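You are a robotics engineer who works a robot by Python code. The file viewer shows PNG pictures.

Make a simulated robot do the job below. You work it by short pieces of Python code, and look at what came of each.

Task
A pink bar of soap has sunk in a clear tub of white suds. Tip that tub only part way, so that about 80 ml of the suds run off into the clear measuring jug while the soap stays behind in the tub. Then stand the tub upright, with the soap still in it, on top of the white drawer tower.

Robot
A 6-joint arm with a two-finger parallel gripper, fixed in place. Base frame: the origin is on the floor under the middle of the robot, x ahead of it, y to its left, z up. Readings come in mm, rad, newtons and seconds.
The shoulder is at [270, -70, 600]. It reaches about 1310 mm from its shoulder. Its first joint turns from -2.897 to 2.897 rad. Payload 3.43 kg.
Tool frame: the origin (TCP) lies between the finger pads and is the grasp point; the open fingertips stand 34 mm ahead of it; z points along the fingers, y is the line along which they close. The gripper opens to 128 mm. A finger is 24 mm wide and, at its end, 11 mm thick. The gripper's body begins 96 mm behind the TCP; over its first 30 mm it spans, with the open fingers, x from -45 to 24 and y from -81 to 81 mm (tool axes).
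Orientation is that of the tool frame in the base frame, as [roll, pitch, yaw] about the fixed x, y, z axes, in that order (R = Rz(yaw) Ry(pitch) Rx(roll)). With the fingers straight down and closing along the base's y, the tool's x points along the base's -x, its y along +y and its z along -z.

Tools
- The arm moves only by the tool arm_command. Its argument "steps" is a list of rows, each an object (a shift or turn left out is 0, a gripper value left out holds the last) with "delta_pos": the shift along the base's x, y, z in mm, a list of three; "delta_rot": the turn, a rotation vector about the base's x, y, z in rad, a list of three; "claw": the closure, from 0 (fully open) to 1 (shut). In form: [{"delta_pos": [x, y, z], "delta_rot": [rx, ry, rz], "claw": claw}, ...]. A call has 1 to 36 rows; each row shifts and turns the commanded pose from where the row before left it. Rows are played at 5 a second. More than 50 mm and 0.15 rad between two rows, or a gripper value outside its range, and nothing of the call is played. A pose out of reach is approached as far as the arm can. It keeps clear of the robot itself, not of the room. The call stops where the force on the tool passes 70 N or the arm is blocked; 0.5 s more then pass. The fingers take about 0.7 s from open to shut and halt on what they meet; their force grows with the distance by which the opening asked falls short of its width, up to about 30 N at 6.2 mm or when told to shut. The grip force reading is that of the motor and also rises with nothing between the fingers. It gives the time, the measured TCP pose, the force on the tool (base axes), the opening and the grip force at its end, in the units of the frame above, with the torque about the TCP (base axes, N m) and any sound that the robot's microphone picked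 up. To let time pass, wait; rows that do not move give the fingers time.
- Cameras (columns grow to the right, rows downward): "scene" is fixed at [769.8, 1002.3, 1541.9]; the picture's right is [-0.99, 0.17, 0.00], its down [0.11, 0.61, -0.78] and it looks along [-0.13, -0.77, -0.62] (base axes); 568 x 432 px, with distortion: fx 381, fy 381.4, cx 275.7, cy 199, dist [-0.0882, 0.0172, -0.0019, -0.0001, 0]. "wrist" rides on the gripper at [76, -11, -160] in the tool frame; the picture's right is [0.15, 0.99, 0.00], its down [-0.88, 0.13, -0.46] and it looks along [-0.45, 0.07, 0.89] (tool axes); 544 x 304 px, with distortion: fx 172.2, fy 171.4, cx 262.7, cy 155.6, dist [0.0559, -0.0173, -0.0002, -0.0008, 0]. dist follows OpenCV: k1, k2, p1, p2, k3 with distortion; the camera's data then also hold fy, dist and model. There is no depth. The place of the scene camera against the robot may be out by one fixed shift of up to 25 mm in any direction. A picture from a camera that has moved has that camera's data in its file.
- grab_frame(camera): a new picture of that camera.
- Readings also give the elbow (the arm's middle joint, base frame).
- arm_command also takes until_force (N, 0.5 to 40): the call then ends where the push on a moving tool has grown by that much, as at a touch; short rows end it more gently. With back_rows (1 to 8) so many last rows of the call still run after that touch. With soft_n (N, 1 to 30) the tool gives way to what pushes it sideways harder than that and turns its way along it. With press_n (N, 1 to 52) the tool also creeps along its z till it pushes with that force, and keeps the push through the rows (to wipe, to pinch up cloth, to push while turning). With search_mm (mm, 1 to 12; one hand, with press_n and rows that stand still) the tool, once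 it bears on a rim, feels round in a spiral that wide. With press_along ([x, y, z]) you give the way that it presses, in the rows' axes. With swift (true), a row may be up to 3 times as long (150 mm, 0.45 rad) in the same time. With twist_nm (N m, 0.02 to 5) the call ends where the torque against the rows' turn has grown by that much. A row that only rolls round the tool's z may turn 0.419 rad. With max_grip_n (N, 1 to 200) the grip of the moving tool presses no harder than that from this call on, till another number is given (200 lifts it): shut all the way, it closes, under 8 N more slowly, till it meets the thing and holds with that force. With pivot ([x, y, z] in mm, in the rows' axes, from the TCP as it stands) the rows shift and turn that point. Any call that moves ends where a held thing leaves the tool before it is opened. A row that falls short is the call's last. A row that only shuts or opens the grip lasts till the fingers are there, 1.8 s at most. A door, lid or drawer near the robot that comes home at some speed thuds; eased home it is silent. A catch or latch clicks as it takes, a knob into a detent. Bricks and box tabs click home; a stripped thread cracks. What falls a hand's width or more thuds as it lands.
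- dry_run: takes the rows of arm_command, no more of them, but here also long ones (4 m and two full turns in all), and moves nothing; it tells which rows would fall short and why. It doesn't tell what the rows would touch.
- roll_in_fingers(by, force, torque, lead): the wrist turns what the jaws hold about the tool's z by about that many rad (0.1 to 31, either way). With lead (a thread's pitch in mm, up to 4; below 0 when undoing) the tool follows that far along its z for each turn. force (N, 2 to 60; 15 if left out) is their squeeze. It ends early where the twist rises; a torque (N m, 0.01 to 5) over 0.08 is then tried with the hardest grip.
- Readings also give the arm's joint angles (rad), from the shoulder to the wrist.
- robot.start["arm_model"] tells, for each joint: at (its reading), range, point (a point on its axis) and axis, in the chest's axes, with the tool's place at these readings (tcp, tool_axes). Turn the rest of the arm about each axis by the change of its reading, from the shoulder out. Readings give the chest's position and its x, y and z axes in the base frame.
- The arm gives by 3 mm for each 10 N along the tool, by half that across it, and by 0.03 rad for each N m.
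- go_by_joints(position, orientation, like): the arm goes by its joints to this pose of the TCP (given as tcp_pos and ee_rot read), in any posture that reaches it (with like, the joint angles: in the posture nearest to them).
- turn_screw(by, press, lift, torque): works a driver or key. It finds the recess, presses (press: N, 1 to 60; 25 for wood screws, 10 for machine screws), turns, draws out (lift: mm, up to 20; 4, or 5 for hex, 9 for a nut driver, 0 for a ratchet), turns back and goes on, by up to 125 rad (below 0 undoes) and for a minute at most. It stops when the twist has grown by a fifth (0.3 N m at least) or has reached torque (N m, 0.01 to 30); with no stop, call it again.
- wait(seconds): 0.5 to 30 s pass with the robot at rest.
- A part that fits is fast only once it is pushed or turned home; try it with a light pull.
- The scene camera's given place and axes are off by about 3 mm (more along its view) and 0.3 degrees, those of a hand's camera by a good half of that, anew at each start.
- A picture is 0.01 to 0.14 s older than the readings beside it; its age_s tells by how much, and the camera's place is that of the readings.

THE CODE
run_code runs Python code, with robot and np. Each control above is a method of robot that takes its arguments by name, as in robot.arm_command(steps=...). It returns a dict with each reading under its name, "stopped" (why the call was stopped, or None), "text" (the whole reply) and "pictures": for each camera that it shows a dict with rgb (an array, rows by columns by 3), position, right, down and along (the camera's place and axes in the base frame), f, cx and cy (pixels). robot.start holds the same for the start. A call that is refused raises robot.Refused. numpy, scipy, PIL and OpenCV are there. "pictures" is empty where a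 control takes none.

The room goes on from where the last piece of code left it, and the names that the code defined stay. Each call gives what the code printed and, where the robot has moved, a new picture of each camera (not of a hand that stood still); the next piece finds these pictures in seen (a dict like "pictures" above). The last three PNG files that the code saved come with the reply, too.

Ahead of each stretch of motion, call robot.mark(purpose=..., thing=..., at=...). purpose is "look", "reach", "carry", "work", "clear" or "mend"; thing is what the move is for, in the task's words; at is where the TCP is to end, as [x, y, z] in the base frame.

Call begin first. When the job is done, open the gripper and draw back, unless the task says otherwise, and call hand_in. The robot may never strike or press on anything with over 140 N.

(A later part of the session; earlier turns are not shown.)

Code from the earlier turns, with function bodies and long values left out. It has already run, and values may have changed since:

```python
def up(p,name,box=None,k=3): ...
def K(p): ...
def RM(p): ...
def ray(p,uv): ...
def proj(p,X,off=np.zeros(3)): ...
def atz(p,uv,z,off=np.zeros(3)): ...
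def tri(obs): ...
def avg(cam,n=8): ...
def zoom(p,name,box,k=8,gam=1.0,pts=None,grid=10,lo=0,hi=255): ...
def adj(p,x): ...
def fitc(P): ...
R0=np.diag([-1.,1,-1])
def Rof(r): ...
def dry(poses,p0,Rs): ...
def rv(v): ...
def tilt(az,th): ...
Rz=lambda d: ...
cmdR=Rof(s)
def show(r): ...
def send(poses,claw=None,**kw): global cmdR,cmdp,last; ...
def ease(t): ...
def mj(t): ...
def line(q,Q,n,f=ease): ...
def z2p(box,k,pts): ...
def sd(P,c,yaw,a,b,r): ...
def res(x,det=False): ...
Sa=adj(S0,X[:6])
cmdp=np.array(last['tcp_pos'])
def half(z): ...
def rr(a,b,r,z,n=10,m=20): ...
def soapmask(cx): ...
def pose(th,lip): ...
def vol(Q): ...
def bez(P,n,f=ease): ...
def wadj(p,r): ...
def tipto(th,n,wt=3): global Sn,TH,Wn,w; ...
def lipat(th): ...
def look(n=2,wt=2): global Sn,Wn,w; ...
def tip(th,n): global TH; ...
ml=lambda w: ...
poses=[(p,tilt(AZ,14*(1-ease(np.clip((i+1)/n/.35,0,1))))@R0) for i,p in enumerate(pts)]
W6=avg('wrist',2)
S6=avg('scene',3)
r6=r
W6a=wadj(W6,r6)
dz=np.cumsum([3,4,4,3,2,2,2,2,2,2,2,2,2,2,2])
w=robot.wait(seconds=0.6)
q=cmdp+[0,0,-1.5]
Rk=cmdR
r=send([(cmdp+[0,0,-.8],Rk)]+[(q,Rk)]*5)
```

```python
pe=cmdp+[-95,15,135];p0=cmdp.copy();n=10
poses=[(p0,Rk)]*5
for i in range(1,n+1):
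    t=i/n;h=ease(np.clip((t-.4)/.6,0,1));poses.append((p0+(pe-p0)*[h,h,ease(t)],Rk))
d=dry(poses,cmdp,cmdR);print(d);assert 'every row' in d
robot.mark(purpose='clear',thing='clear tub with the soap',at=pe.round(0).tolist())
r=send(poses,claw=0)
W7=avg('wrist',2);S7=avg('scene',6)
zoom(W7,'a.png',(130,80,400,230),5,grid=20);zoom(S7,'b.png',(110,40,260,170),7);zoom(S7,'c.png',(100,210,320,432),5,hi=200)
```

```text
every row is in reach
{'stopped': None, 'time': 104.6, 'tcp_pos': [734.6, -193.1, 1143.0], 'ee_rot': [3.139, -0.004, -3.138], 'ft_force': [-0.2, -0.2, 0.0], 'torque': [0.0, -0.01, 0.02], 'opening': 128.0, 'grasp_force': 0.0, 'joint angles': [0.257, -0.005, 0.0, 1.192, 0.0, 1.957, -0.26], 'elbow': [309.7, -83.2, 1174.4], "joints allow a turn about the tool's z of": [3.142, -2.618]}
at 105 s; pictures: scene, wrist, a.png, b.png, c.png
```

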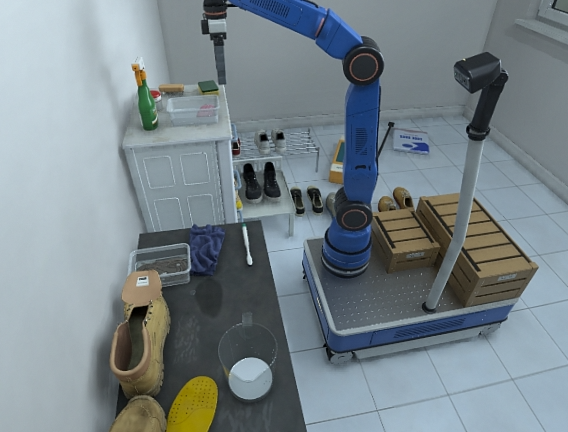

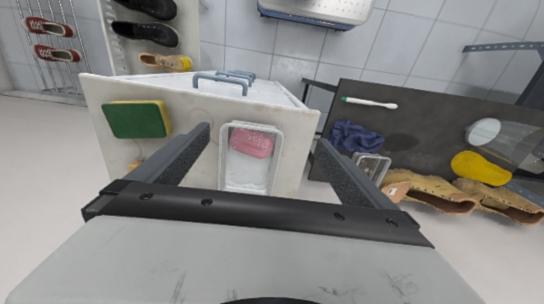

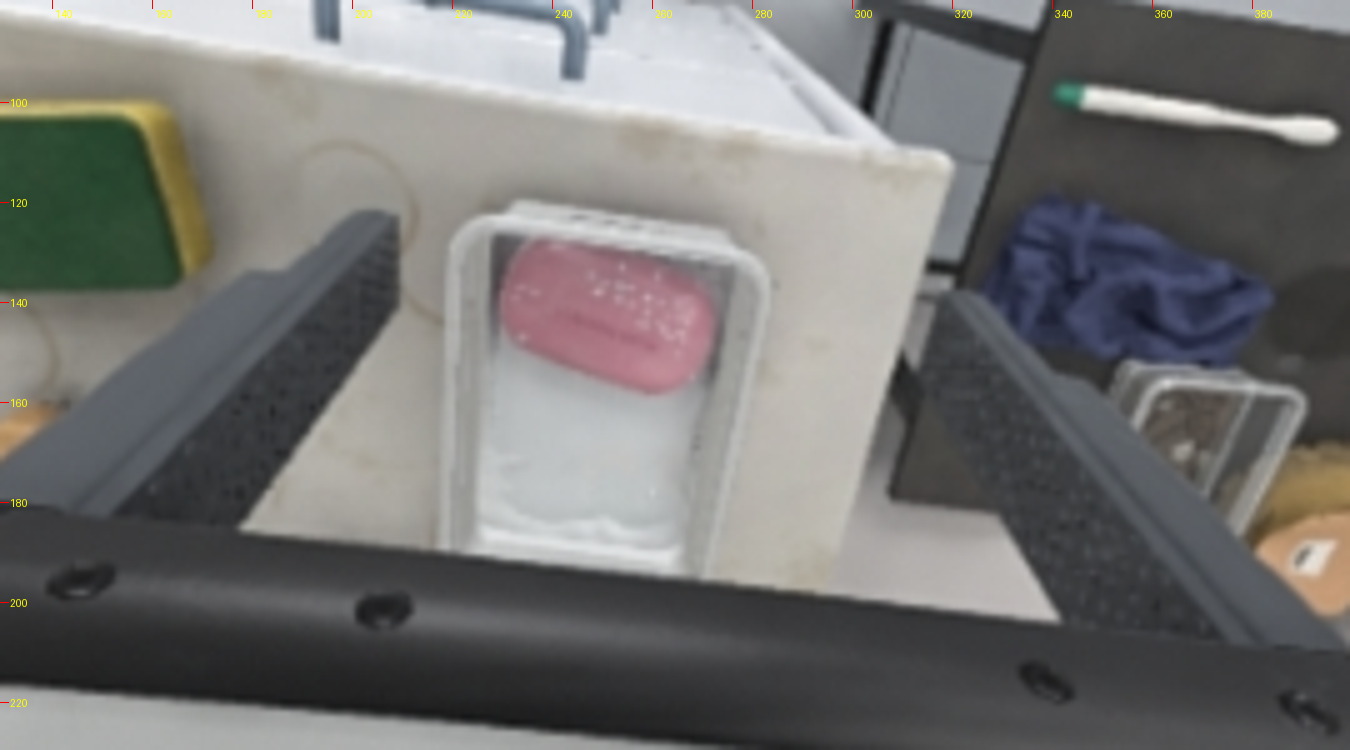

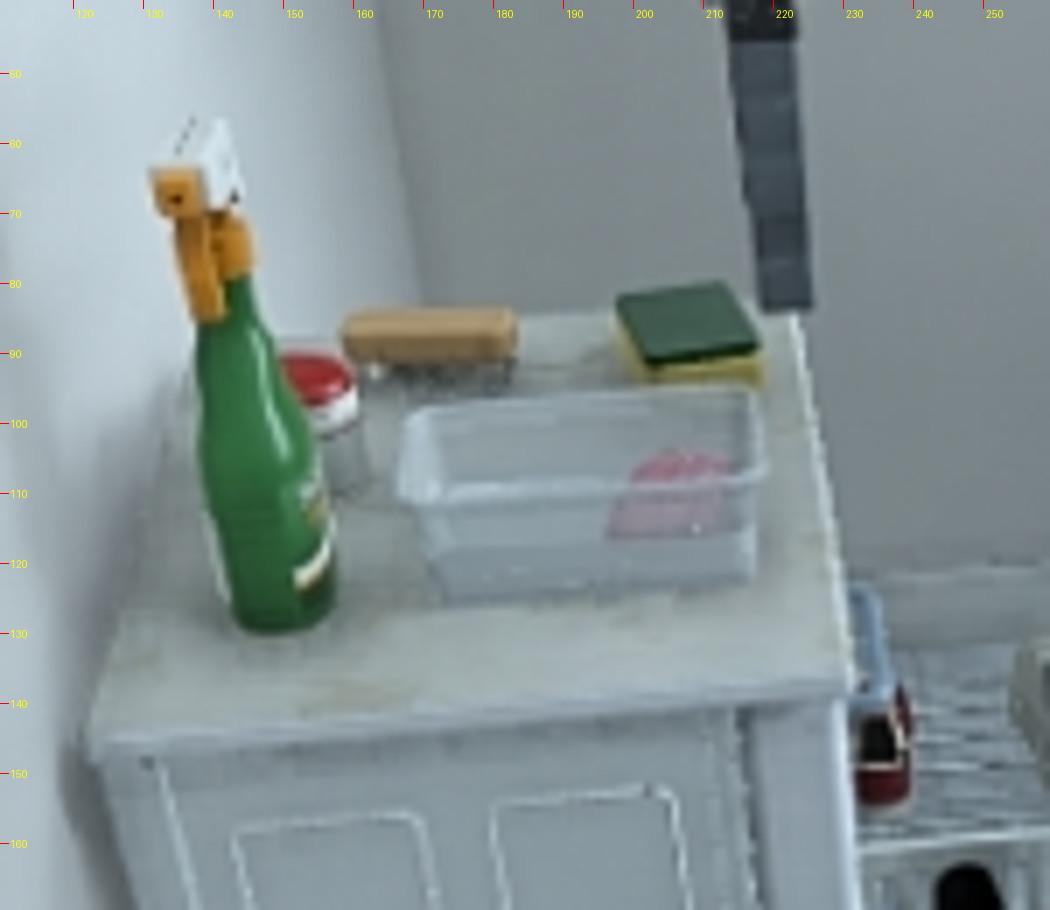

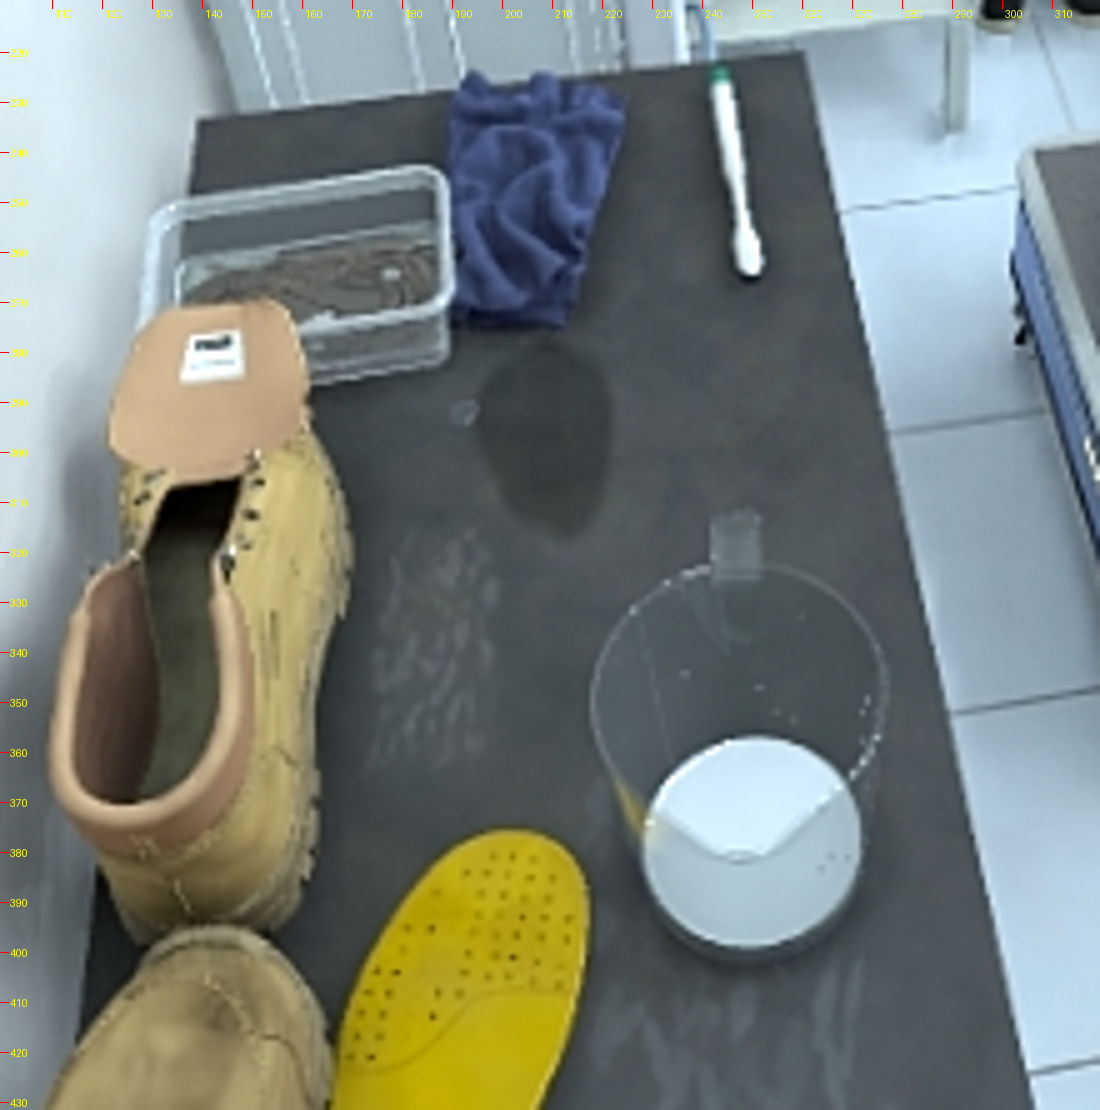

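```python
W7a=wadj(W7,last);z=755.4+1010-750.3
print([atz(W7a,u,z).round(1).tolist() for u in z2p((130,80),5,[(446,270),(440,530),(767,320),(718,550)])])
```

```text
[[770.4, -264.5, 1015.1], [884.1, -262.6, 1015.1], [772.2, -149.1, 1015.1], [877.5, -148.1, 1015.1]]
at 105 s; pictures: none, as the robot has not moved
```

Request:
hand_in()

```text
Handed in.
```

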